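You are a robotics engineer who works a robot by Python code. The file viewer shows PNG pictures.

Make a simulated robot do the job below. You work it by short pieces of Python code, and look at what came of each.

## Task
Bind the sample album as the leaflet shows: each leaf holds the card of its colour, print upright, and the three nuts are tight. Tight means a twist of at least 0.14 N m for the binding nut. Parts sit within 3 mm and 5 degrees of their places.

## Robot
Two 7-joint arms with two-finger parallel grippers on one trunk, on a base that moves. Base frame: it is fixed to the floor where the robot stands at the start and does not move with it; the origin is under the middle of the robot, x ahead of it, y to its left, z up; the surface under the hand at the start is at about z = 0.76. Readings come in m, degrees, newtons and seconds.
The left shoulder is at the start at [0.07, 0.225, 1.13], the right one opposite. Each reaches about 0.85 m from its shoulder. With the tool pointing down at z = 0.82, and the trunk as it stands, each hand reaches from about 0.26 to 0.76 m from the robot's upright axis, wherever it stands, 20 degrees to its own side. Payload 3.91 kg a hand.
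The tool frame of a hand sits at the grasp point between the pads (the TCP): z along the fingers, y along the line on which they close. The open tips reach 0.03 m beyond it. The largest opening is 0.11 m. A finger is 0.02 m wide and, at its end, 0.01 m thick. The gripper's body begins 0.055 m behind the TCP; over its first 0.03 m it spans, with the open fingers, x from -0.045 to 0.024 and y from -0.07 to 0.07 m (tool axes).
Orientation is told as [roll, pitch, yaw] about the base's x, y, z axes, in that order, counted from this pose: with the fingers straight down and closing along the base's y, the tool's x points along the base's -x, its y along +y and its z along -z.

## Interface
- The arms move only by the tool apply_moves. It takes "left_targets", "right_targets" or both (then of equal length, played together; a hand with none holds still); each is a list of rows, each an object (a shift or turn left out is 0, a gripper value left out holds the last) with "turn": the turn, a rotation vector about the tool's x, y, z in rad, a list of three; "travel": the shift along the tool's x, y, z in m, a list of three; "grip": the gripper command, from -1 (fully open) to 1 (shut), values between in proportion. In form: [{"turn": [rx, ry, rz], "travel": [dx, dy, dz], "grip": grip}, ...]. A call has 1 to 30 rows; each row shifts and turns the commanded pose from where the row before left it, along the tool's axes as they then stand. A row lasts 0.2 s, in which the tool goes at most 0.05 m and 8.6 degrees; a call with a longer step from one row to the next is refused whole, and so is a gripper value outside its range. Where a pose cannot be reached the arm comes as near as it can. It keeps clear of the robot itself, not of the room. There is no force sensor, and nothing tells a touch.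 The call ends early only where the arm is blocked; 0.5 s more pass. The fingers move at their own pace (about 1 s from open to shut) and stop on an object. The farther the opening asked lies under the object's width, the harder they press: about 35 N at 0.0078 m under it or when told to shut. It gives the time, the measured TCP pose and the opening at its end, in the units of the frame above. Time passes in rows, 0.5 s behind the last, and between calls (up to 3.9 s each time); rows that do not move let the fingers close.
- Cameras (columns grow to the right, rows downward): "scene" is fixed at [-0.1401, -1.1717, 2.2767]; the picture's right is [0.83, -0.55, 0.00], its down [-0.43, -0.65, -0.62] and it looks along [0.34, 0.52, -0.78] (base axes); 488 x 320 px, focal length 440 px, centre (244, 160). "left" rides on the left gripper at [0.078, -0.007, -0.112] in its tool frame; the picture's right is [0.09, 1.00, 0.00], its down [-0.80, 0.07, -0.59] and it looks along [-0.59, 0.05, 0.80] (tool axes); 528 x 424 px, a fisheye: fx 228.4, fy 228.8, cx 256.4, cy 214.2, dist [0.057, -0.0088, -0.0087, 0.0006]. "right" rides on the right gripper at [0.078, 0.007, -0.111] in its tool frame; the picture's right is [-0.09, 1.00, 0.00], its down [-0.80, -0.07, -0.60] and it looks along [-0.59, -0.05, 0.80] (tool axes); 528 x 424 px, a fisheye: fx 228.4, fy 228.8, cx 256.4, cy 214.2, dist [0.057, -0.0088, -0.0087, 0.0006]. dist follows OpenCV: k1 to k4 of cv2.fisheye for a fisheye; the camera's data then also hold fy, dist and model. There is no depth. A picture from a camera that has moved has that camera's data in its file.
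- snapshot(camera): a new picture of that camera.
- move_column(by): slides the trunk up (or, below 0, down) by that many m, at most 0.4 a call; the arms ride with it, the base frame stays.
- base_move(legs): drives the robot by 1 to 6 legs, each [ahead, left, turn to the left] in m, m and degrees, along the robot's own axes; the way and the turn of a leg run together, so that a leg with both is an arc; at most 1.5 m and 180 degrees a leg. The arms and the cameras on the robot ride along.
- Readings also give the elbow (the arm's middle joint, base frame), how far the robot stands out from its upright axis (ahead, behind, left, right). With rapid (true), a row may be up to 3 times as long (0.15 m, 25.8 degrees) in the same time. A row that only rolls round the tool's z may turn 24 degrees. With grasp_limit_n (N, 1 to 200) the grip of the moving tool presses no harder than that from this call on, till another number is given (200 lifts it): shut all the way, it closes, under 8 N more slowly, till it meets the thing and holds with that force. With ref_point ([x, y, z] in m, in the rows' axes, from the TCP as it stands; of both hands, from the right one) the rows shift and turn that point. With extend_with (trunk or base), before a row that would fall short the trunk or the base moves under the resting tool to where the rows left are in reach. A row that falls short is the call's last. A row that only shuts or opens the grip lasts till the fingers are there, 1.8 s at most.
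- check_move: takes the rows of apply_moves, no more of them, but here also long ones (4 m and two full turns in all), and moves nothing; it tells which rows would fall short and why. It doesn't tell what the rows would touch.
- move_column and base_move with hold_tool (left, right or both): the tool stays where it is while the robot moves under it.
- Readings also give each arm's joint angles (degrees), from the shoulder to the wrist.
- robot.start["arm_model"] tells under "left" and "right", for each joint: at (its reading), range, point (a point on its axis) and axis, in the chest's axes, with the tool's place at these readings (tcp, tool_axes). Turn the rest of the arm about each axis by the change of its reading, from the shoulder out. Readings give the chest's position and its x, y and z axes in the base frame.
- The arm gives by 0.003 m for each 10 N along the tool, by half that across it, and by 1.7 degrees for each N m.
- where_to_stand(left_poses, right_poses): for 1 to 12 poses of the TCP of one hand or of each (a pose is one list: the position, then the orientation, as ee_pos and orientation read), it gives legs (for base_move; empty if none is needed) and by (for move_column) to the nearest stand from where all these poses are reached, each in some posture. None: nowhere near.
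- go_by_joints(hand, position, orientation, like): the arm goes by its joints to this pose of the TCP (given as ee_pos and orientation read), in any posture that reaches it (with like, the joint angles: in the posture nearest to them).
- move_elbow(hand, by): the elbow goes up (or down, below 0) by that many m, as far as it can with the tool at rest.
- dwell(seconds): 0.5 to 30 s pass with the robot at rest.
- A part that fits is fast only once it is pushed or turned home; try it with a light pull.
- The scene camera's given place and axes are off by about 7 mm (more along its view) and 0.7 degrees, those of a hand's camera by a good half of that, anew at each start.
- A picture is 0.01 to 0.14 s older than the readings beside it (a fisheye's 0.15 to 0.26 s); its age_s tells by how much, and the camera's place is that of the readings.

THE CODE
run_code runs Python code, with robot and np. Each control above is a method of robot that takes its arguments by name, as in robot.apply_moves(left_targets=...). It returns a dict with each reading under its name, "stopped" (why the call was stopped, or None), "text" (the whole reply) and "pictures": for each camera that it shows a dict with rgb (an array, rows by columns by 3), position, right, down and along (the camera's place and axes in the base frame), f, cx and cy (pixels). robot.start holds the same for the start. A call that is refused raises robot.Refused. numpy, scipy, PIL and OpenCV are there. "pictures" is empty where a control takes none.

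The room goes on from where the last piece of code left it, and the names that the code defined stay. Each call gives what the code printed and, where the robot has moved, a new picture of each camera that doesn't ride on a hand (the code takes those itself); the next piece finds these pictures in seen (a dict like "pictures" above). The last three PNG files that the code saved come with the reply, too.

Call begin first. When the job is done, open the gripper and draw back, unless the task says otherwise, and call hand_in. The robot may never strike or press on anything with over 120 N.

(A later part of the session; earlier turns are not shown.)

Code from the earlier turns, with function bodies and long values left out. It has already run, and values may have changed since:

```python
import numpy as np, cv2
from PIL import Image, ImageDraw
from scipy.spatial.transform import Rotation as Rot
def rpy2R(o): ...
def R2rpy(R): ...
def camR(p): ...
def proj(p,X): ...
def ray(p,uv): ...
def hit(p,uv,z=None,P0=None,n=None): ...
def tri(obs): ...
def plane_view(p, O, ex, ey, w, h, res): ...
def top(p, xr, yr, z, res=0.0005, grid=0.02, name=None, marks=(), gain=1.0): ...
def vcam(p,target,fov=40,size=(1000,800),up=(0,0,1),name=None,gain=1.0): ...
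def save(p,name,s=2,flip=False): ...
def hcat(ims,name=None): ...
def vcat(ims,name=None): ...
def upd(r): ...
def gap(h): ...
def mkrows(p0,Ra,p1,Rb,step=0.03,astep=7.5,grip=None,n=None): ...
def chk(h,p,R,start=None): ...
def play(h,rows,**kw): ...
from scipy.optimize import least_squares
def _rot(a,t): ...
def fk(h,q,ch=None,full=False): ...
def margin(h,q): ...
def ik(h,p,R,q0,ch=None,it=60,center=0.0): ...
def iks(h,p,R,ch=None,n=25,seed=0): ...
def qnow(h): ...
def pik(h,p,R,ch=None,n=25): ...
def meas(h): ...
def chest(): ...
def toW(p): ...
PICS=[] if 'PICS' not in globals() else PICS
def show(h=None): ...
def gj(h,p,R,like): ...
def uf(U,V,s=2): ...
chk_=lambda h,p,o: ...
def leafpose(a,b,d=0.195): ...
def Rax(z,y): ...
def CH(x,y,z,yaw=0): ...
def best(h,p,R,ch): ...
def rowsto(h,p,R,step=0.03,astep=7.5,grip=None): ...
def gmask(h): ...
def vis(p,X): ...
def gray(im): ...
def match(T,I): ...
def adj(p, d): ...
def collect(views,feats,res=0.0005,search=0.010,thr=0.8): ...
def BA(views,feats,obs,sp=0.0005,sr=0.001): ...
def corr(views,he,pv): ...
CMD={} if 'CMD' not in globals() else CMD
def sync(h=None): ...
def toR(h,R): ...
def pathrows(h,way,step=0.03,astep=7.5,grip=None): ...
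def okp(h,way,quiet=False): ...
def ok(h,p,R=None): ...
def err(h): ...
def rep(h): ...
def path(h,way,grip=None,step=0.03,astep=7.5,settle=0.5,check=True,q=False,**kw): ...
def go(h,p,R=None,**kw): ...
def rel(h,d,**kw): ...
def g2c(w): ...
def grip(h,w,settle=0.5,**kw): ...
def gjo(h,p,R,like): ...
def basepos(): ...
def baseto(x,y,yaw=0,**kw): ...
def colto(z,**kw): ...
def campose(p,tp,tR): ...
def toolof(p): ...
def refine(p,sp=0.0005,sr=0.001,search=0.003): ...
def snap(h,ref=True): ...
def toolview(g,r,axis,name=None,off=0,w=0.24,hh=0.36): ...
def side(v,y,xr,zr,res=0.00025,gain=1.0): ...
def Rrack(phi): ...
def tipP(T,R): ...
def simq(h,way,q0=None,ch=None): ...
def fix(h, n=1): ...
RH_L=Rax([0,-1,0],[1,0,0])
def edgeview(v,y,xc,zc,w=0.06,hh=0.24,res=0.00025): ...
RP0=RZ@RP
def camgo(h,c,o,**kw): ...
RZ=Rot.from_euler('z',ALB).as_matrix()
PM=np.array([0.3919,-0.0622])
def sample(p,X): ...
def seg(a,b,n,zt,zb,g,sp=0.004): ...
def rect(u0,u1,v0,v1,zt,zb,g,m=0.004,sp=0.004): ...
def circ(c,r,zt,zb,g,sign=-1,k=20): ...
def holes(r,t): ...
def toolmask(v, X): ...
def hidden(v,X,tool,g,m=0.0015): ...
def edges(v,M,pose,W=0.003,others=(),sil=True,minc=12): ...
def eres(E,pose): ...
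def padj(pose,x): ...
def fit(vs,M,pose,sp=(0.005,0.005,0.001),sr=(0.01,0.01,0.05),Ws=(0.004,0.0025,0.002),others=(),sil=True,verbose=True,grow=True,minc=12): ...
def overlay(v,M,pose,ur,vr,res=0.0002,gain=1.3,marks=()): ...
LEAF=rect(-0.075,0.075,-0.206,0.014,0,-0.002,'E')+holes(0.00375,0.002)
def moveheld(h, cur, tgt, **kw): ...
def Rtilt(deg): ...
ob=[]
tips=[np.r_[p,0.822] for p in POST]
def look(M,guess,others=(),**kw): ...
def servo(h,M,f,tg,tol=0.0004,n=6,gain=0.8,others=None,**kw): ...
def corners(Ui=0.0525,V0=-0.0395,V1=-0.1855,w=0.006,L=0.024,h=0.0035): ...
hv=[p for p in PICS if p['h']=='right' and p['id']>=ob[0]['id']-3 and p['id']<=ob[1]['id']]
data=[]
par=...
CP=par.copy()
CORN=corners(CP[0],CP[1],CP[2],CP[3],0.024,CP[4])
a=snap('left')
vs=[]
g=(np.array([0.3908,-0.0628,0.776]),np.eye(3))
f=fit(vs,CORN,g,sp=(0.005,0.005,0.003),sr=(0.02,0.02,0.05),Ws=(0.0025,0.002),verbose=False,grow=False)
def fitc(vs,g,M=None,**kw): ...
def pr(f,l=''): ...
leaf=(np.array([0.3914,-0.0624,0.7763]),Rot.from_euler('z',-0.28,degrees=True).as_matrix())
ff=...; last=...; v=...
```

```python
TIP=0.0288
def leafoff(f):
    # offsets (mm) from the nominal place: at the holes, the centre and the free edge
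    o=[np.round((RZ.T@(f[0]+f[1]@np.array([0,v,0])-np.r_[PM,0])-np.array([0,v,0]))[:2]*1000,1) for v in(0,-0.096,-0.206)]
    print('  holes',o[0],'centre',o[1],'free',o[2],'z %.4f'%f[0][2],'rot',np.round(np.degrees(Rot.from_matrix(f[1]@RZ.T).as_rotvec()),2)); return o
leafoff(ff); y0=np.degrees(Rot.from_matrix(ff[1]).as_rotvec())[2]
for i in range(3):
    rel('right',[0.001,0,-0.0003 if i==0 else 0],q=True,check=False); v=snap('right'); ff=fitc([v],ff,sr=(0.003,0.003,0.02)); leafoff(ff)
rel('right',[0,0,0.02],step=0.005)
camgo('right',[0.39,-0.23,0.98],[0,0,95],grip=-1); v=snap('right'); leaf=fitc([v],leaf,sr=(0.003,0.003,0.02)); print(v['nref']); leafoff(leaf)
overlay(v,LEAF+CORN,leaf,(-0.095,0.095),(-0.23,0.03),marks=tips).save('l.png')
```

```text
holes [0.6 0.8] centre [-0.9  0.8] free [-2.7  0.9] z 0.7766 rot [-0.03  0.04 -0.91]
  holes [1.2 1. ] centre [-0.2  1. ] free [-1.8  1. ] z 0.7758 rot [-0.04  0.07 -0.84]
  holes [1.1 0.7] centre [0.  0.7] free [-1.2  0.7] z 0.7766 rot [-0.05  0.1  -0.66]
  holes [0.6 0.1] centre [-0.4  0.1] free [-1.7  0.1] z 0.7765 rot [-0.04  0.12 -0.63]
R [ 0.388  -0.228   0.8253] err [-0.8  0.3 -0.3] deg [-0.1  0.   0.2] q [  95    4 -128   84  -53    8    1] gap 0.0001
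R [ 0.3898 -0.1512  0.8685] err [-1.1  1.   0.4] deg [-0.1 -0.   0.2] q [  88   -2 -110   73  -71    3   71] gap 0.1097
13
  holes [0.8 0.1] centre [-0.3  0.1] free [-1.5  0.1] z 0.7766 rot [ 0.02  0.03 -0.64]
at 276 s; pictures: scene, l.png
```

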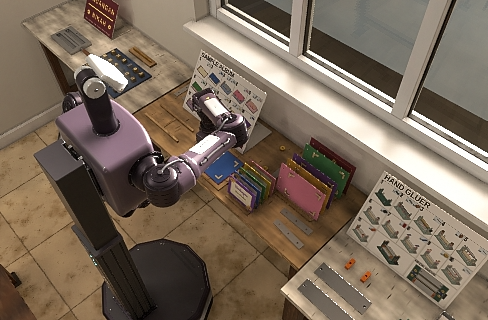

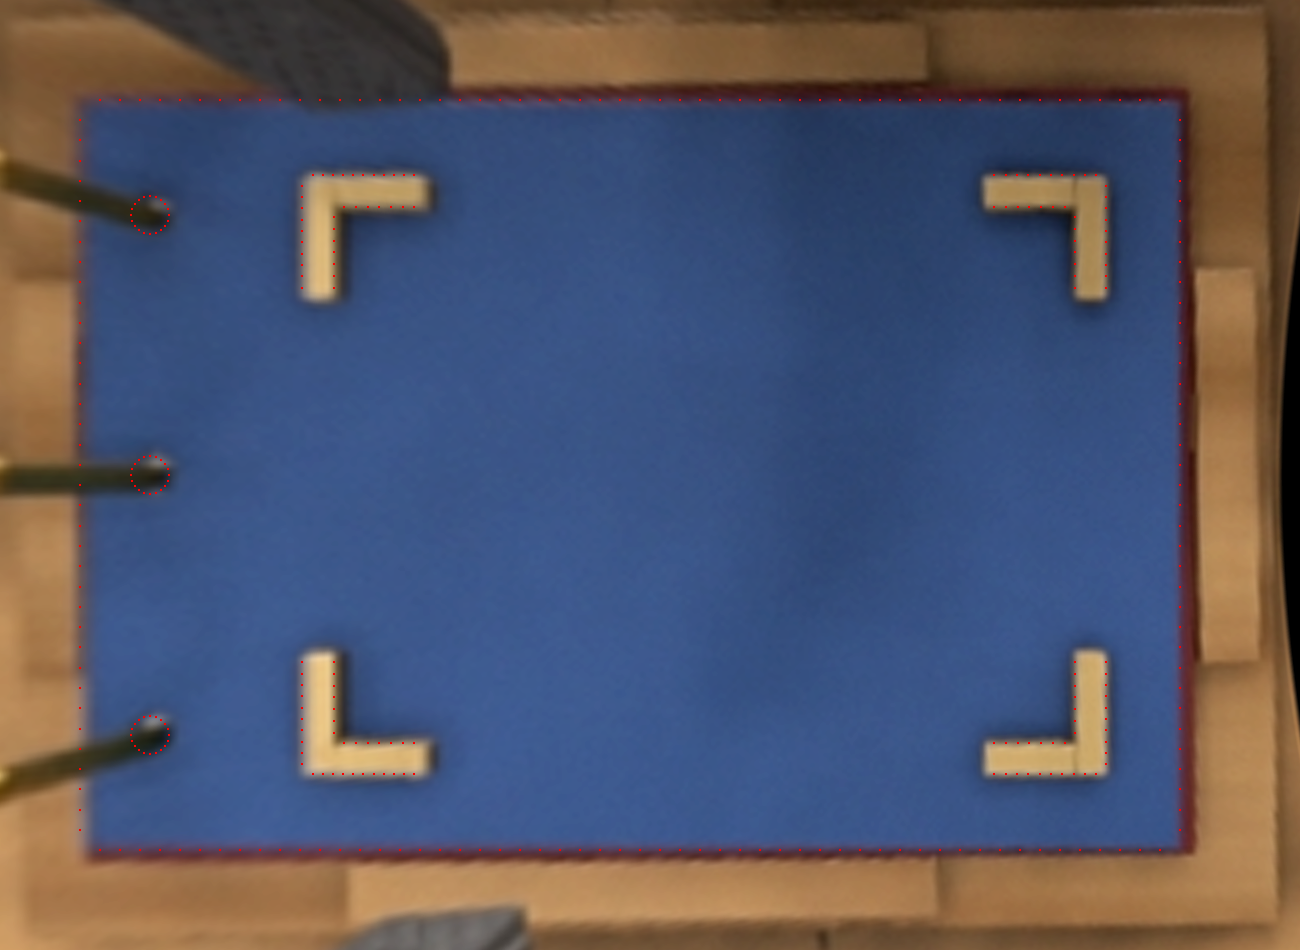

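```python
path('right',[([0.38,-0.25,0.97],[0,0,95]),([0.36,-0.55,0.97],[0,0,90])])
path('left',[([0.22,-0.10,0.90],RP0),([0.24,0.0,0.98],Rax([1,-1,0],[0.5,0.5,-0.7])),([0.24,0.05,1.03],RH_L)])
go('right',[0.385,-0.60,0.86],[0,0,90])
v1=snap('right'); print(v1['nref'])
go('right',[0.375,-0.625,0.83],[0,0,90])
v2=snap('right'); print(v2['nref'])
hcat([top(v,(0.33,0.46),(-0.72,-0.52),0.765,0.00025,0.01,gain=1.3) for v in(v1,v2)],'l.png'); save(v2,'r.png',2,True)
```

```text
R [ 0.36 -0.55  0.97] err [ 0.9  0.4 -0.7] deg [0.4 0.  0.3] q [ 119   65 -128  110  -75    8   41] gap 0.1097
L [0.24 0.05 1.03] err [-0.3  0.   0.5] deg [-0.4  0.3 -0. ] q [-23 105 -36 112  45  73  74] gap 0.0081
R [ 0.385 -0.6    0.86 ] err [-0.4  0.9 -0.3] deg [-0.1 -0.1  0.3] q [ 100   63 -126   94  -62    3   30] gap 0.1097
0
R [ 0.375 -0.625  0.83 ] err [ 1.3  1.  -0.8] deg [-0.1 -0.1  0.3] q [  95   65 -125   90  -59    2   25] gap 0.1097
0
at 289 s; pictures: scene, l.png, r.png
```

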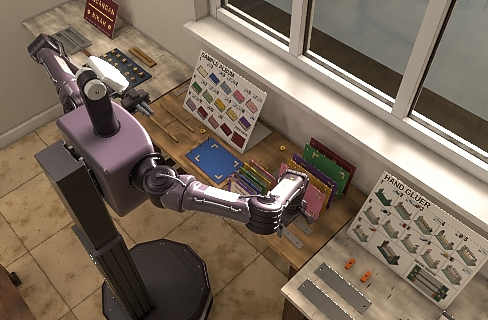

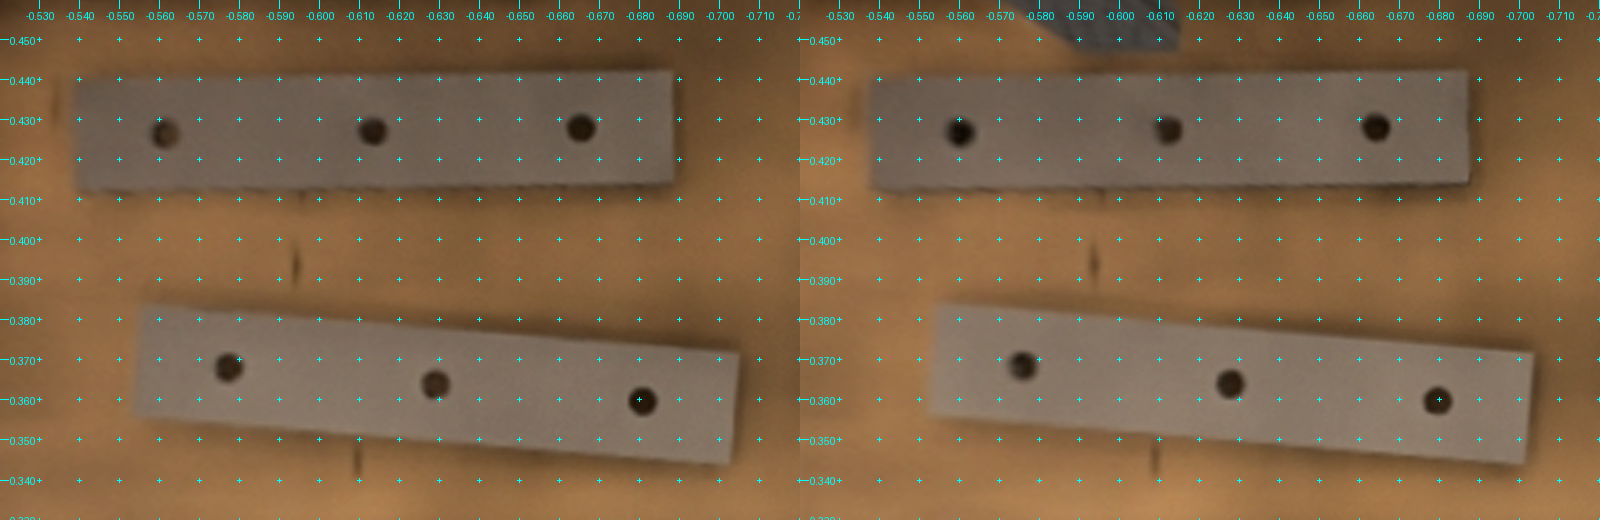

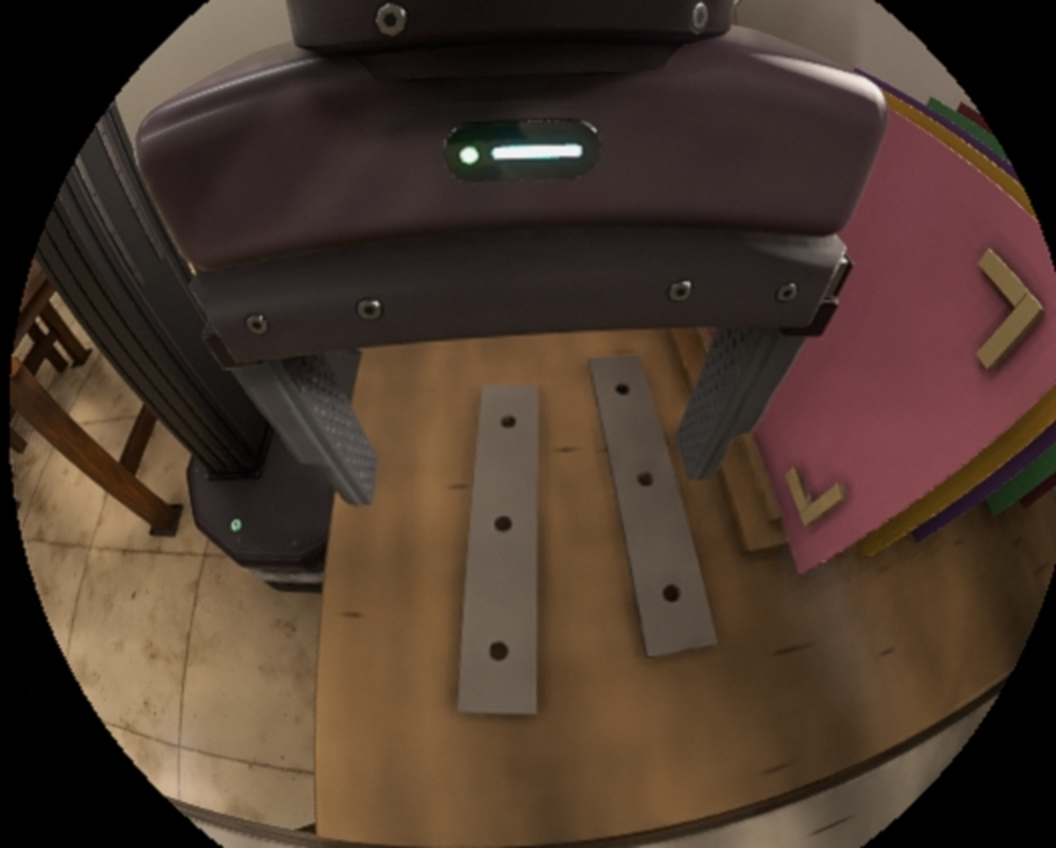

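```python
SPC=rect(-0.075,0.075,-0.014,0.014,0,0,'E',m=0.003,sp=0.003)+sum([circ((u,0),0.00375,0,0,'H%d'%i) for i,u in enumerate([0.052,0,-0.052])],[])
def Rz(d): return Rot.from_euler('z',d,degrees=True).as_matrix()
def yawof(R): return np.degrees(np.arctan2(R[1,0],R[0,0]))
def fits(vs,g,**kw):
    a=dict(sp=(0.005,0.005,0.001),sr=(0.005,0.005,0.05),Ws=(0.003,0.002,0.0015),minc=8); a.update(kw); return fit(vs,SPC,g,**a)
g=(np.array([0.364,-0.628,0.765]),Rz(-94.7))
s=fits([v1],g); s=fits([v2],g)
def tooltarget(h,v,p,R,**kw):
    # move so that the tool, as located in picture v, comes to (p,R)
    return moveheld(h,v['tool'],(np.array(p,float),R),**kw)
def Rdown(xdir):
    x=np.array([xdir[0],xdir[1],0.]); x/=np.linalg.norm(x); z=np.array([0,0,-1.]); return np.c_[x,np.cross(z,x),z]
Rg=Rdown(s[1][:,0])
tooltarget('right',v2,s[0]+[0,0,TIP+0.005],Rg,grip=g2c(0.044),step=0.01); upd(robot.dwell(seconds=0.5))
v=snap('right'); s=fits([v],s); print('spacer in tool',np.round(v['tool'][1].T@(s[0]-v['tool'][0])*1000,2),yawof(v['tool'][1].T@s[1]))
overlay(v,SPC,s,(-0.085,0.085),(-0.04,0.04)).save('l.png')
```

```text
fit [ 0.364  -0.6288  0.7649] rot [  0.06   0.03 -94.67] EF:0.05(8,0.16) EL:0.08(48,0.13) EN:0.13(8,0.03) ER:0.03(48,0.13) H0:0.27(20,0.06) H1:0.24(20,0.08) H2:0.25(20,0.13)
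fit [ 0.3642 -0.6275  0.7649] rot [  0.09   0.03 -94.84] EF:-0.01(8,0.06) EL:0.04(48,0.10) EN:0.04(8,0.21) ER:0.01(48,0.15) H0:0.26(20,0.12) H1:0.28(20,0.11) H2:0.30(20,0.07)
R [ 0.3635 -0.6289  0.7988] err [ 0.7 -0.3  0.7] deg [-0.2  0.1  0.3] q [  90   65 -125   88  -55    1   29] gap 0.0445
fit [ 0.3633 -0.6274  0.7649] rot [  0.09   0.03 -96.29] ER:0.01(17,0.27)
spacer in tool [-1.34  0.41 35.23] 1.4706732839883307
at 292 s; pictures: scene, l.png
```

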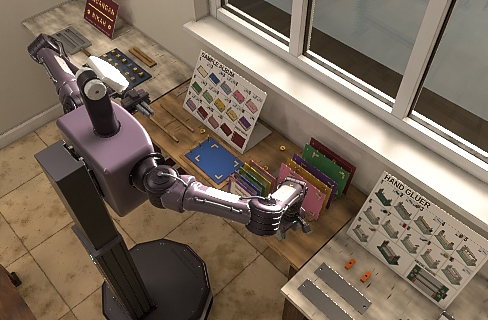

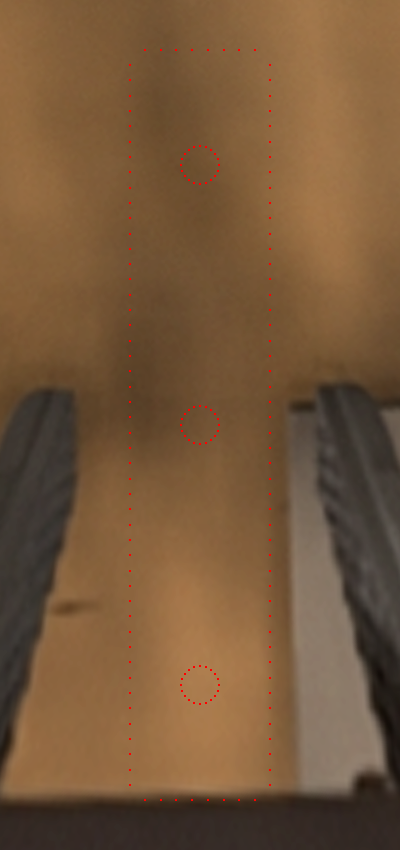

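```python
save(v,'l.png',2,True); print(v['position'],v['tool'][0],v['nref']); show('right')
v3=snap('right'); save(v3,'r.png',2,True)
sc=robot.snapshot(camera='scene')['pictures']['scene']; Image.fromarray(sc['rgb'][150:280,230:380]).resize((1050,910),Image.LANCZOS).save('s.png')
```

```text
[ 0.3547 -0.7084  0.9111] [ 0.3637 -0.6287  0.8002] 0
right t=292.4 [ 0.3642 -0.6292  0.7995] [ 0.2  0.1 85.2] gap 0.0445 q [  90.   65. -125.   88.  -55.    1.   29.] elb [ 0.14 -0.71  1.23]
at 292 s; pictures: l.png, r.png, s.png
```

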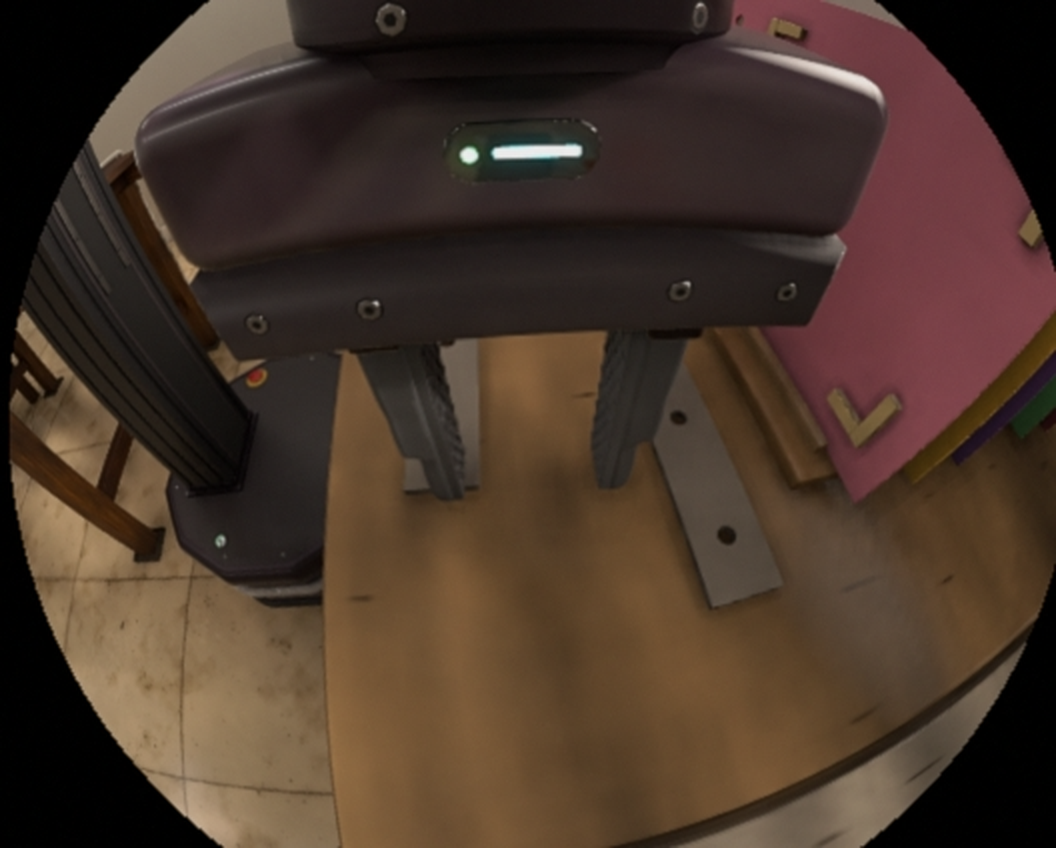

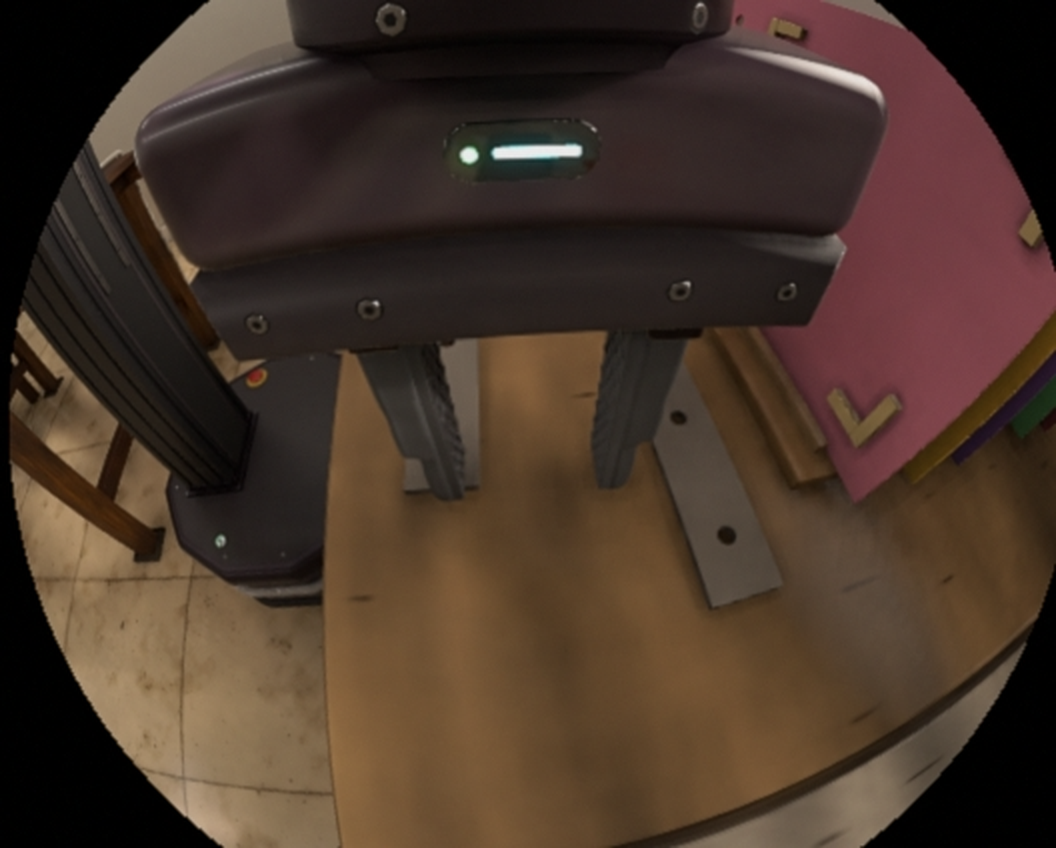

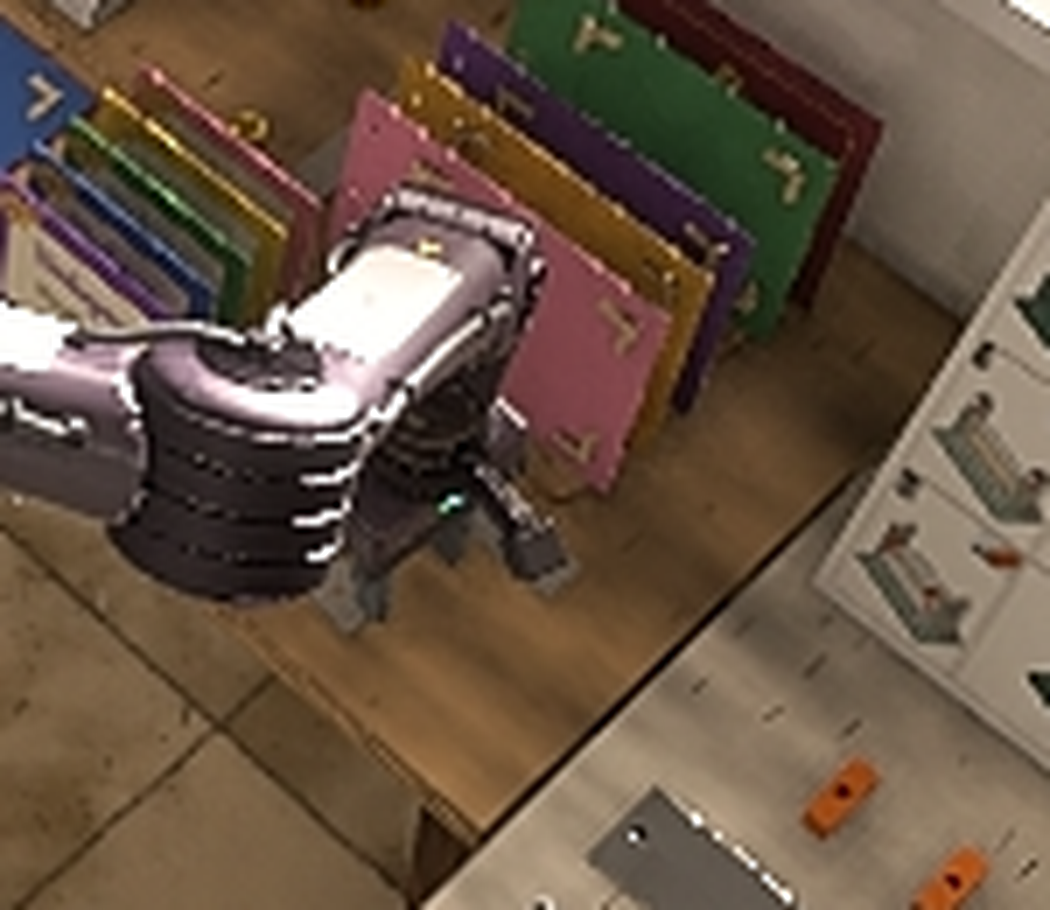

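```python
rel('right',[0,0,0.05],step=0.01)
go('right',[0.345,-0.555,0.87],[0,0,88])
v1=snap('right')
top(v1,(0.28,0.46),(-0.72,-0.44),0.765,0.00025,0.01,'l.png',gain=1.3); save(v1,'r.png',2,True)
```

```text
R [ 0.3635 -0.6289  0.8488] err [ 0.8 -0.5  0.1] deg [-0.2  0.1  0.3] q [  96   69 -122   94  -64    1   29] gap 0.0445
R [ 0.345 -0.555  0.87 ] err [ 1.1  0.3 -0.3] deg [0.  0.1 0. ] q [ 100   67 -122  106  -67   -3   40] gap 0.0445
at 296 s; pictures: scene, l.png, r.png
```

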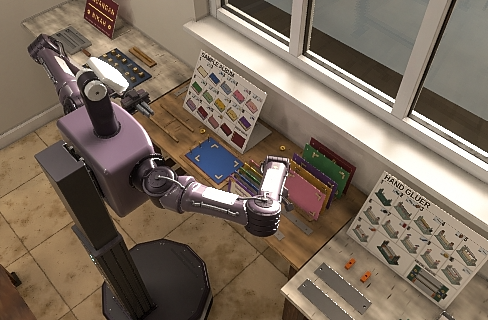

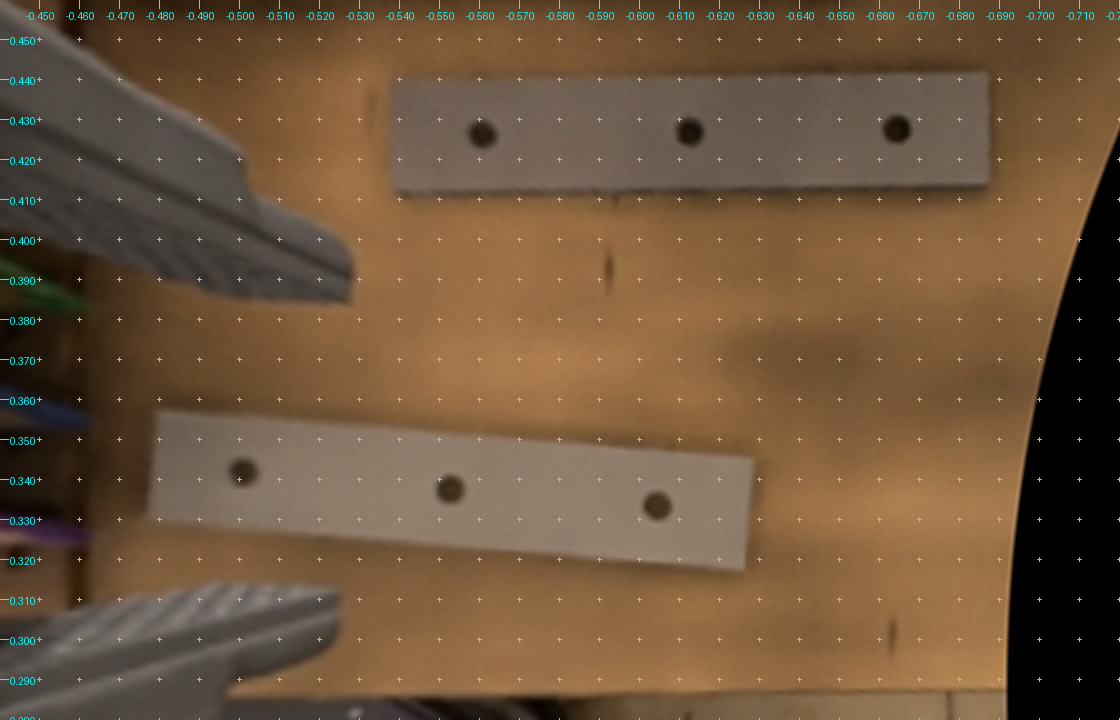

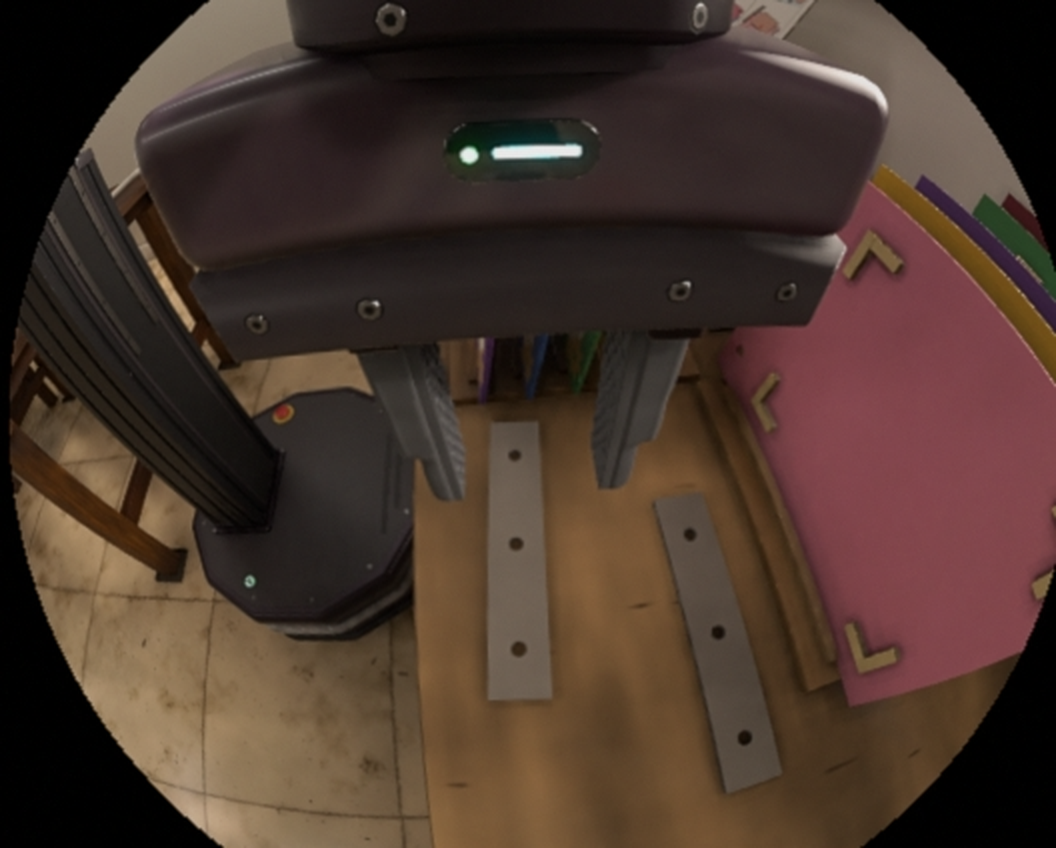

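```python
def spacer_approach(h,v,s,sign=1):
    Rg=Rdown(s[1][:,0]*sign)
    for dz in (0.02,0.004):
        tooltarget(h,v,s[0]+[0,0,TIP+dz],Rg,grip=g2c(0.044),step=0.01)
        v=snap(h); s2=fits([v],s); d=v['tool'][1].T@(s2[0]-v['tool'][0])*1000; print('spacer in tool',np.round(d,2),'moved',np.round((s2[0]-s[0])*1000,1))
        overlay(v,SPC,s2,(-0.085,0.085),(-0.04,0.04)).save('l.png'); s=s2
        nE=len(edges(v,SPC,s,0.0015,minc=8)); assert nE>70,nE
    return v,s,Rg
s=fits([v1],(np.array([0.3375,-0.5527,0.765]),Rz(-94.7)))
v,s,Rg=spacer_approach('right',v1,s)
```

```text
fit [ 0.3377 -0.5523  0.7646] rot [ -0.07   0.01 -94.66] EF:-0.06(8,0.13) EL:0.03(48,0.13) EN:-0.02(8,0.23) ER:0.03(48,0.14) H0:0.27(20,0.06) H1:0.31(20,0.09) H2:0.31(20,0.09)
R [ 0.3372 -0.5523  0.8136] err [ 0.9 -0.   0.3] deg [0.1 0.  0.3] q [  91   64 -124  102  -58   -6   41] gap 0.0445
fit [ 0.3382 -0.5523  0.7653] rot [ -0.01   0.06 -94.73] EF:0.04(8,0.10) EL:0.06(48,0.12) ER:0.04(48,0.11) H0:0.19(20,0.07) H1:0.36(20,0.09) H2:0.32(20,0.17)
spacer in tool [ 0.55 -0.53 48.35] moved [0.5 0.  0.7]
R [ 0.3377 -0.5529  0.7981] err [ 0.6  0.1 -0.7] deg [-0.1  0.1  0.3] q [  90   63 -124  101  -56   -6   41] gap 0.0445
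fit [ 0.3371 -0.5526  0.7653] rot [  0.     0.05 -94.68] EF:0.02(8,0.08) EL:0.05(43,0.10) ER:0.02(43,0.09) H0:0.17(20,0.05) H1:0.23(20,0.04) H2:0.35(20,0.06)
spacer in tool [-0.28  0.79 32.71] moved [-1.1 -0.3  0. ]
at 299 s; pictures: scene, l.png
```

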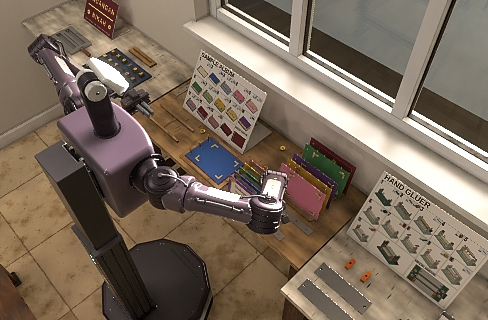

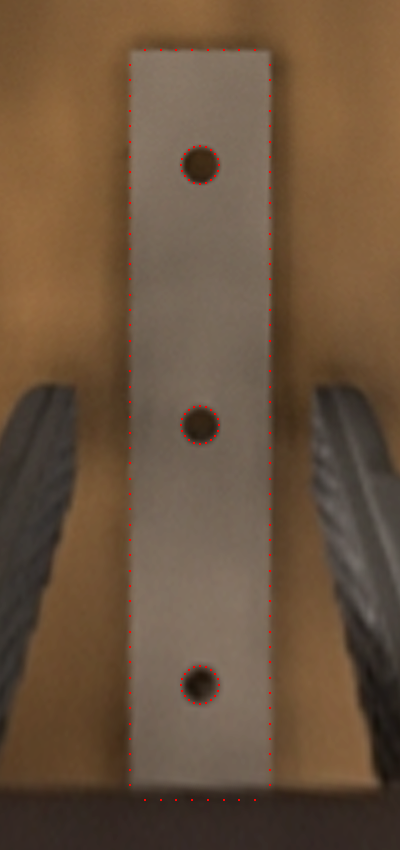

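```python
def inv(a): return -a[1].T@a[0],a[1].T
def mul(a,b): return a[0]+a[1]@b[0],a[1]@b[1]
def spacer_grab(h,v,s,Rg):
    tooltarget(h,v,s[0]+[0,0,TIP-0.0035],Rg,step=0.003)
    grip(h,0.0235)
    rel(h,[0,0,0.03],step=0.006)
    v=snap(h); g=(s[0]+[0,0,0.03],s[1]); s2=fits([v],g,sp=(0.003,0.003,0.002),sr=(0.03,0.03,0.03))
    G=mul(inv(v['tool']),s2); print('in tool',np.round(G[0]*1000,2),np.round(np.degrees(Rot.from_matrix(G[1]@(Rg.T@s[1]).T).as_rotvec()),2))
    overlay(v,SPC,s2,(-0.085,0.085),(-0.04,0.04)).save('l.png'); save(v,'r.png',1.5,True); return G
G=spacer_grab('right',v,s,Rg)
```

```text
R [ 0.337  -0.5526  0.7906] err [ 0.2  0.4 -0.5] deg [-0.2  0.   0.4] q [  88   63 -124  100  -55   -7   41] gap 0.0445
grip right 0.0235 -> 0.0272 err [ 0.6  0.8 -0.1] [-0.2  0.1  0.2]
R [ 0.337  -0.5526  0.8206] err [ 2.4 -0.7  0.6] deg [-0.3  0.1  0.2] q [  92   64 -123  103  -59   -6   42] gap 0.0272
fit [ 0.3385 -0.5528  0.7959] rot [  0.17   0.3  -94.77] EF:0.13(8,0.04) EL:0.11(25,0.05) ER:0.13(25,0.08) H0:0.10(20,0.08) H1:0.20(20,0.08) H2:0.14(4,0.14)
in tool [-0.3  -0.43 25.78] [ 0.02 -0.44  0.08]
at 304 s; pictures: scene, l.png, r.png
```

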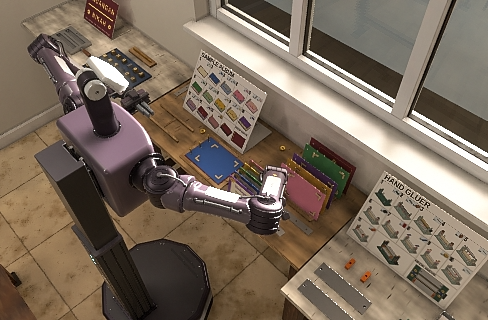

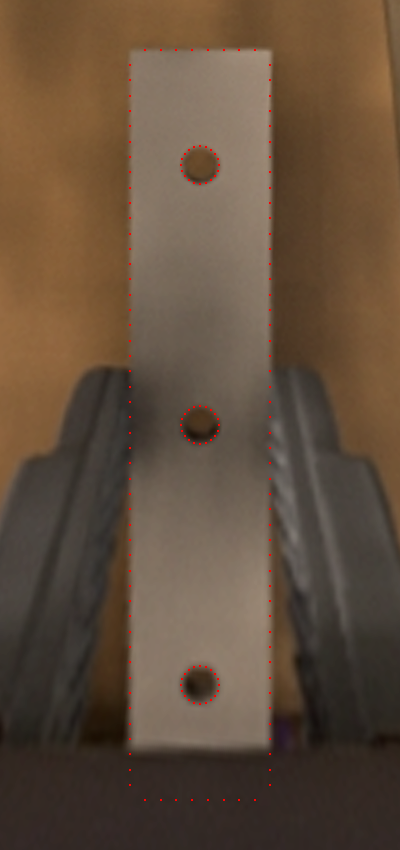

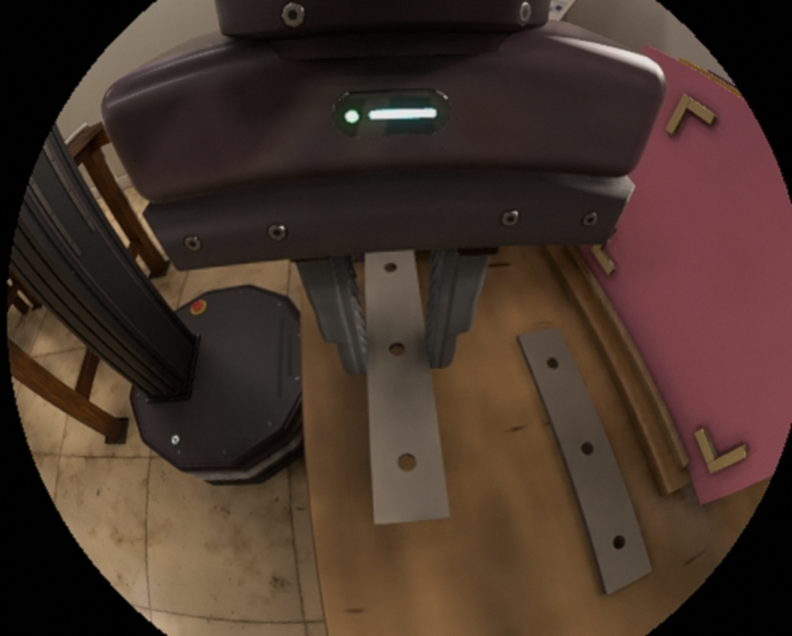

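```python
rel('right',[0,0,0.14])
baseto(-0.05,-0.08)
Rs_=Rz(180)@RZ   # spacer's u axis toward the robot
def heldto(h,G,tg,**kw):
    p,R=mul(tg,inv(G)); return go(h,p,R,**kw)
tg=(np.r_[PM,0.90],Rs_)
p,R=mul(tg,inv(G)); print(p,R2rpy(R))
path('right',[([0.38,-0.2,0.96],rpy2R([0,0,40])),(p,R)])
tg=(np.r_[PM,0.835],Rs_)
heldto('right',G,tg,step=0.015)
v=snap('right'); print(v['nref'],v.get('dref'),v.get('eref'))
s=fits([v],mul(v['tool'],G),sp=(0.002,0.002,0.001),sr=(0.01,0.01,0.02)); print(np.round((s[0]-tg[0])*1000,2))
leafoff(fitc([v],leaf,sr=(0.003,0.003,0.02)))
save(v,'r.png',2,True)
```

```text
R [ 0.337  -0.5526  0.9606] err [0.9 0.4 1.5] deg [-0.3  0.1  0.2] q [ 110   72 -116  114  -81    3   46] gap 0.0272
base [-0.0451 -0.0816  0.1   ] chest [-0.0454 -0.0784  1.2415]
[ 0.3918 -0.0618  0.9258] [-0.0093  0.4788  0.7211]
R [ 0.3918 -0.0618  0.9258] err [-1.   0.3  2.7] deg [ 0.  -0.1 -0. ] q [  97    9 -107   92  -74    6  172] gap 0.0272
R [ 0.3918 -0.0618  0.8608] err [-0.5 -0.3 -0.1] deg [ 0.  -0.1 -0. ] q [  90    7 -112   87  -68    2  170] gap 0.0272
10 [0.3835 0.7253 0.2385] 0.18895978480979972
fit [ 0.3917 -0.0614  0.8358] rot [   0.12    0.15 -179.52] EF:0.17(8,0.03) EL:0.10(25,0.09) ER:0.06(24,0.05) H0:0.18(20,0.11) H1:0.26(20,0.09) H2:0.38(2,0.17)
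[-0.19  0.76  0.78]
  holes [0.8 0.6] centre [-0.2  0.6] free [-1.4  0.7] z 0.7766 rot [-0.01 -0.16 -0.61]
at 315 s; pictures: scene, r.png
```

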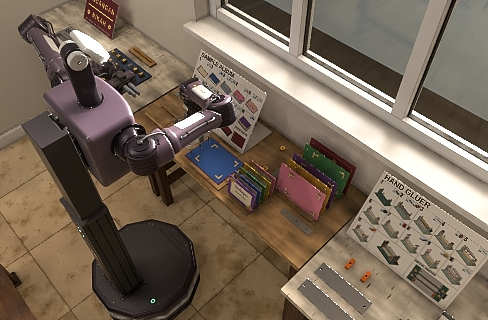

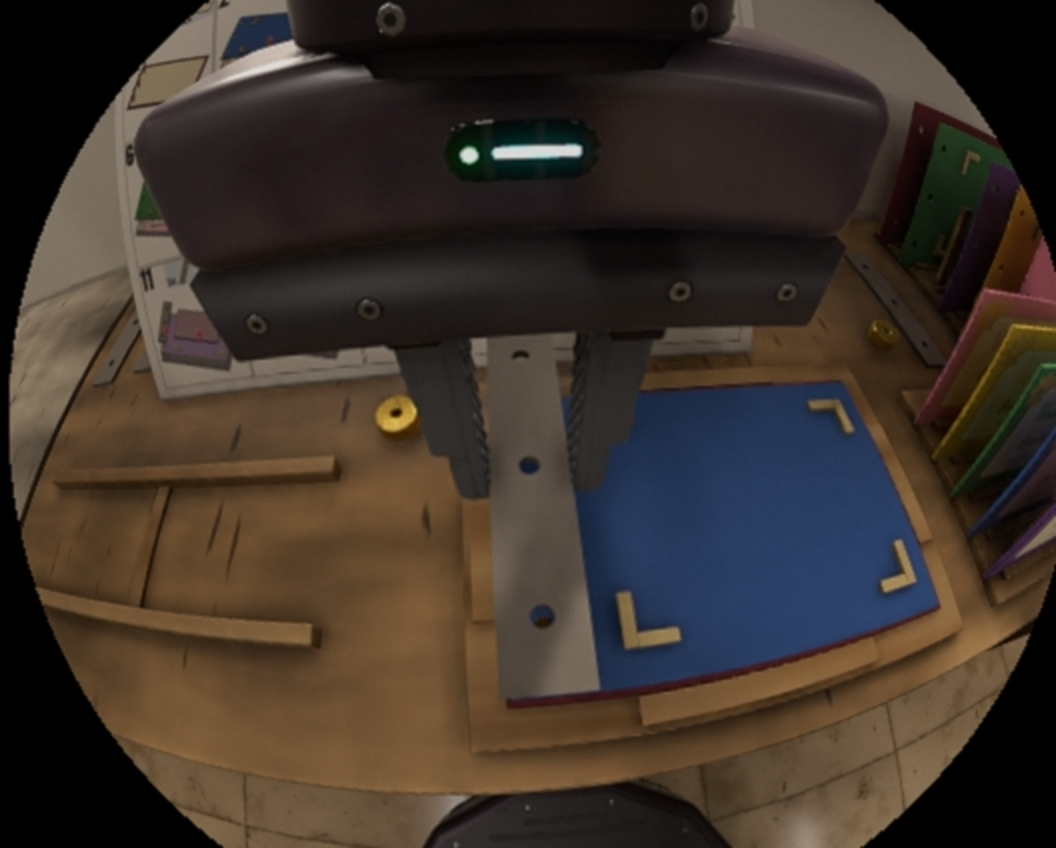

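```python
def recam(v,T):
    q=dict(v); q['position']=T[0]+T[1]@v['position']; q['right'],q['down'],q['along']=camR(v)@T[1].T; q['tool']=mul(T,v['tool']); return q
def snapon(h,ref,M=None,others=()):
    v=snap(h); ff=fitc([v],ref,M,sp=(0.0015,0.0015,0.001),sr=(0.002,0.002,0.004),others=others)
    q=recam(v,mul(ref,inv(ff))); q['dleaf']=(q['position']-v['position'])*1000; return q
def servo_own(h,G,tg,ref,tol=0.0004,n=5,gain=0.8,v=None,M=None,ztol=0.0008):
    for i in range(n+1):
        if v is not None:
            cur=mul(v['tool'],G); e=cur[0]-tg[0]; ea=Rot.from_matrix(cur[1]@tg[1].T).as_rotvec()
            if i: print('  off',np.round(e*1000,2),np.round(np.degrees(ea),2),'dleaf',np.round(v['dleaf'],1),'err',np.round(err(h)[0],1))
            if (np.abs(e[:2]).max()<tol and abs(e[2])<ztol and abs(np.degrees(ea[2]))<0.3) or i==n: return v,cur
            g=gain if np.abs(e[:2]).max()<0.003 else 1
            moveheld(h,cur,(cur[0]-e*np.array([g,g,1]),Rot.from_rotvec(-ea*0.8).as_matrix()@cur[1]),step=0.004,astep=2,q=True,check=False)
        v=snapon(h,ref,M)
G=mul(inv(v['tool']),s)
v=None
for z,tol in [(0.829,0.0004),(0.8245,0.0005),(0.820,0.0007),(0.812,0.0007)]:
    tg=(np.r_[PM,z],Rs_); v,cur=servo_own('right',G,tg,leaf,tol,4,v=v)
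    s=fits([v],cur,sp=(0.002,0.002,0.002),sr=(0.02,0.02,0.02),verbose=False); d=mul(inv(cur),s); print(z,'slip',np.round(d[0]*1000,2),np.round(np.degrees(Rot.from_matrix(d[1]).as_rotvec()),2))
    if np.abs(d[0]).max()>0.001 or abs(cur[0][2]-z)>0.001: break
overlay(v,SPC,cur,(-0.085,0.085),(-0.04,0.04),marks=tips).save('l.png'); rep('right')
```

```text
off [-0.03  0.23  6.78] [ 0.11  0.05 -0.16] dleaf [ 0.5 -0.5  0.2] err [-0.5 -0.3 -0.1]
  off [-0.11 -0.13 -0.21] [ 0.11  0.08 -0.18] dleaf [ 1.1 -0.3 -0.3] err [-1.2  0.7  0.1]
0.829 slip [ 0.05  0.   -0.07] [ 0.09 -0.26  0.01]
  off [ 0.27 -0.49  0.52] [0.06 0.12 0.32] dleaf [ 1.  -0.1 -0.3] err [-0.3 -0.5  1.2]
  off [0.39 0.33 0.5 ] [-0.18 -0.01 -0.05] dleaf [ 1.1  0.1 -0.5] err [-0.  -1.4  1.8]
0.8245 slip [ 0.14 -0.01 -0.01] [ 0.03 -0.61  0.  ]
  off [ 0.2  -0.5  -0.37] [-0.2  -0.   -0.08] dleaf [ 1.2 -0.2 -0.2] err [-0.5 -0.8  1.3]
0.82 slip [0.09 0.   0.34] [ 0.07 -0.14 -0.04]
  off [-0.21  0.22  0.71] [-0.08 -0.06 -0.21] dleaf [ 1.8 -0.1  0.5] err [-1.2 -0.9  0.1]
0.812 slip [0.04 0.   0.99] [ 0.07 -0.09 -0.05]
R [ 0.3912 -0.0613  0.8366] err [-1.2 -0.9  0.1] deg [-0.2  0.  -0.1] q [  90    6 -115   86  -65    2  170] gap 0.0272
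at 322 s; pictures: scene, l.png
```

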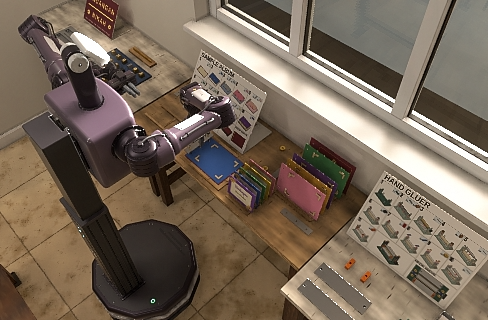

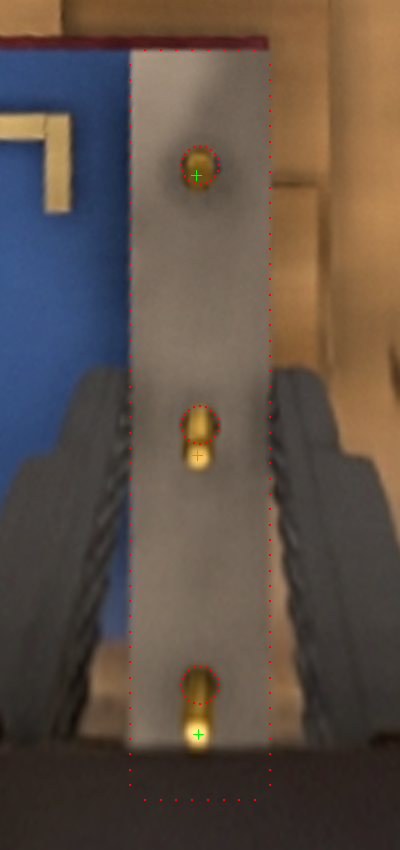

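```python
for z in [0.802,0.792,0.784,0.7812]:
    tg=(np.r_[PM,z],Rs_); v,cur=servo_own('right',G,tg,leaf,0.0008,2,v=v)
    if abs(cur[0][2]-z)>0.0015: raise RuntimeError('held up')
overlay(v,SPC,cur,(-0.085,0.085),(-0.04,0.04),marks=tips).save('r.png')
grip('right',0.038)
rel('right',[0,0,0.07],step=0.015)
go('right',[0.40,-0.09,0.89],[0,0,70],grip=-1)
v=snap('right'); print(v['nref']); leaf=fitc([v],leaf,sr=(0.003,0.003,0.02)); leafoff(leaf)
SPE=rect(-0.075,0.075,-0.014,0.014,0,0,'E',m=0.003,sp=0.003)
s=fit([v],SPE,(np.r_[PM,0.7805],RZ),sp=(0.002,0.002,0.003),Ws=(0.002,0.0015)); 
overlay(v,SPE,s,(-0.095,0.095),(-0.23,0.03),marks=tips).save('l.png')
```

```text
off [1.03 0.33 0.38] [ 0.4   0.03 -0.23] dleaf [1.3 0.6 0.4] err [ 1.2 -0.5  1.4]
  off [-0.26 -0.3  -1.25] [ 0.03 -0.22  0.3 ] dleaf [ 1.4 -0.5  0.1] err [-0.   0.2  0.1]
  off [-0.22 -0.66  1.15] [-0.32  0.11 -0.07] dleaf [ 1.5 -0.3  0. ] err [ 0.7 -0.7  2.6]
  off [ 0.31  0.64 -0.73] [ 0.06 -0.08 -0.11] dleaf [ 1.7 -0.3 -0.1] err [-0.3  0.2  1.7]
  off [-0.29  0.15 -0.19] [ 0.09 -0.19 -0.11] dleaf [ 1.9  0.4 -0.5] err [-0.6 -1.1  1.1]
  off [-0.08  0.26  0.35] [ 0.07 -0.08 -0.11] dleaf [ 1.6 -0.2  0. ] err [-0.  -0.1  1.1]
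grip right 0.038 -> 0.0383 err [-0.1 -0.5  0.6] [ 0.1 -0.3 -0.4]
R [ 0.391  -0.0616  0.8757] err [ 0.1 -0.6  0.2] deg [ 0.1 -0.3 -0.4] q [  88    9 -106   88  -74   -1  168] gap 0.0383
R [ 0.4  -0.09  0.89] err [ 1.1 -0.5  0.9] deg [-0.2  0.2 -0.2] q [ 100   11 -116   94  -65    8  103] gap 0.1095
11
  holes [-0.3  0.5] centre [-0.7  0.5] free [-1.2  0.5] z 0.7767 rot [ 0.1   0.08 -0.26]
fit [ 0.391  -0.0613  0.7803] rot [ 0.07 -0.    0.72] EF:-0.07(8,0.15) EL:-0.08(47,0.24) EN:-0.02(8,0.10) ER:-0.05(48,0.07)
at 335 s; pictures: scene, r.png, l.png
```

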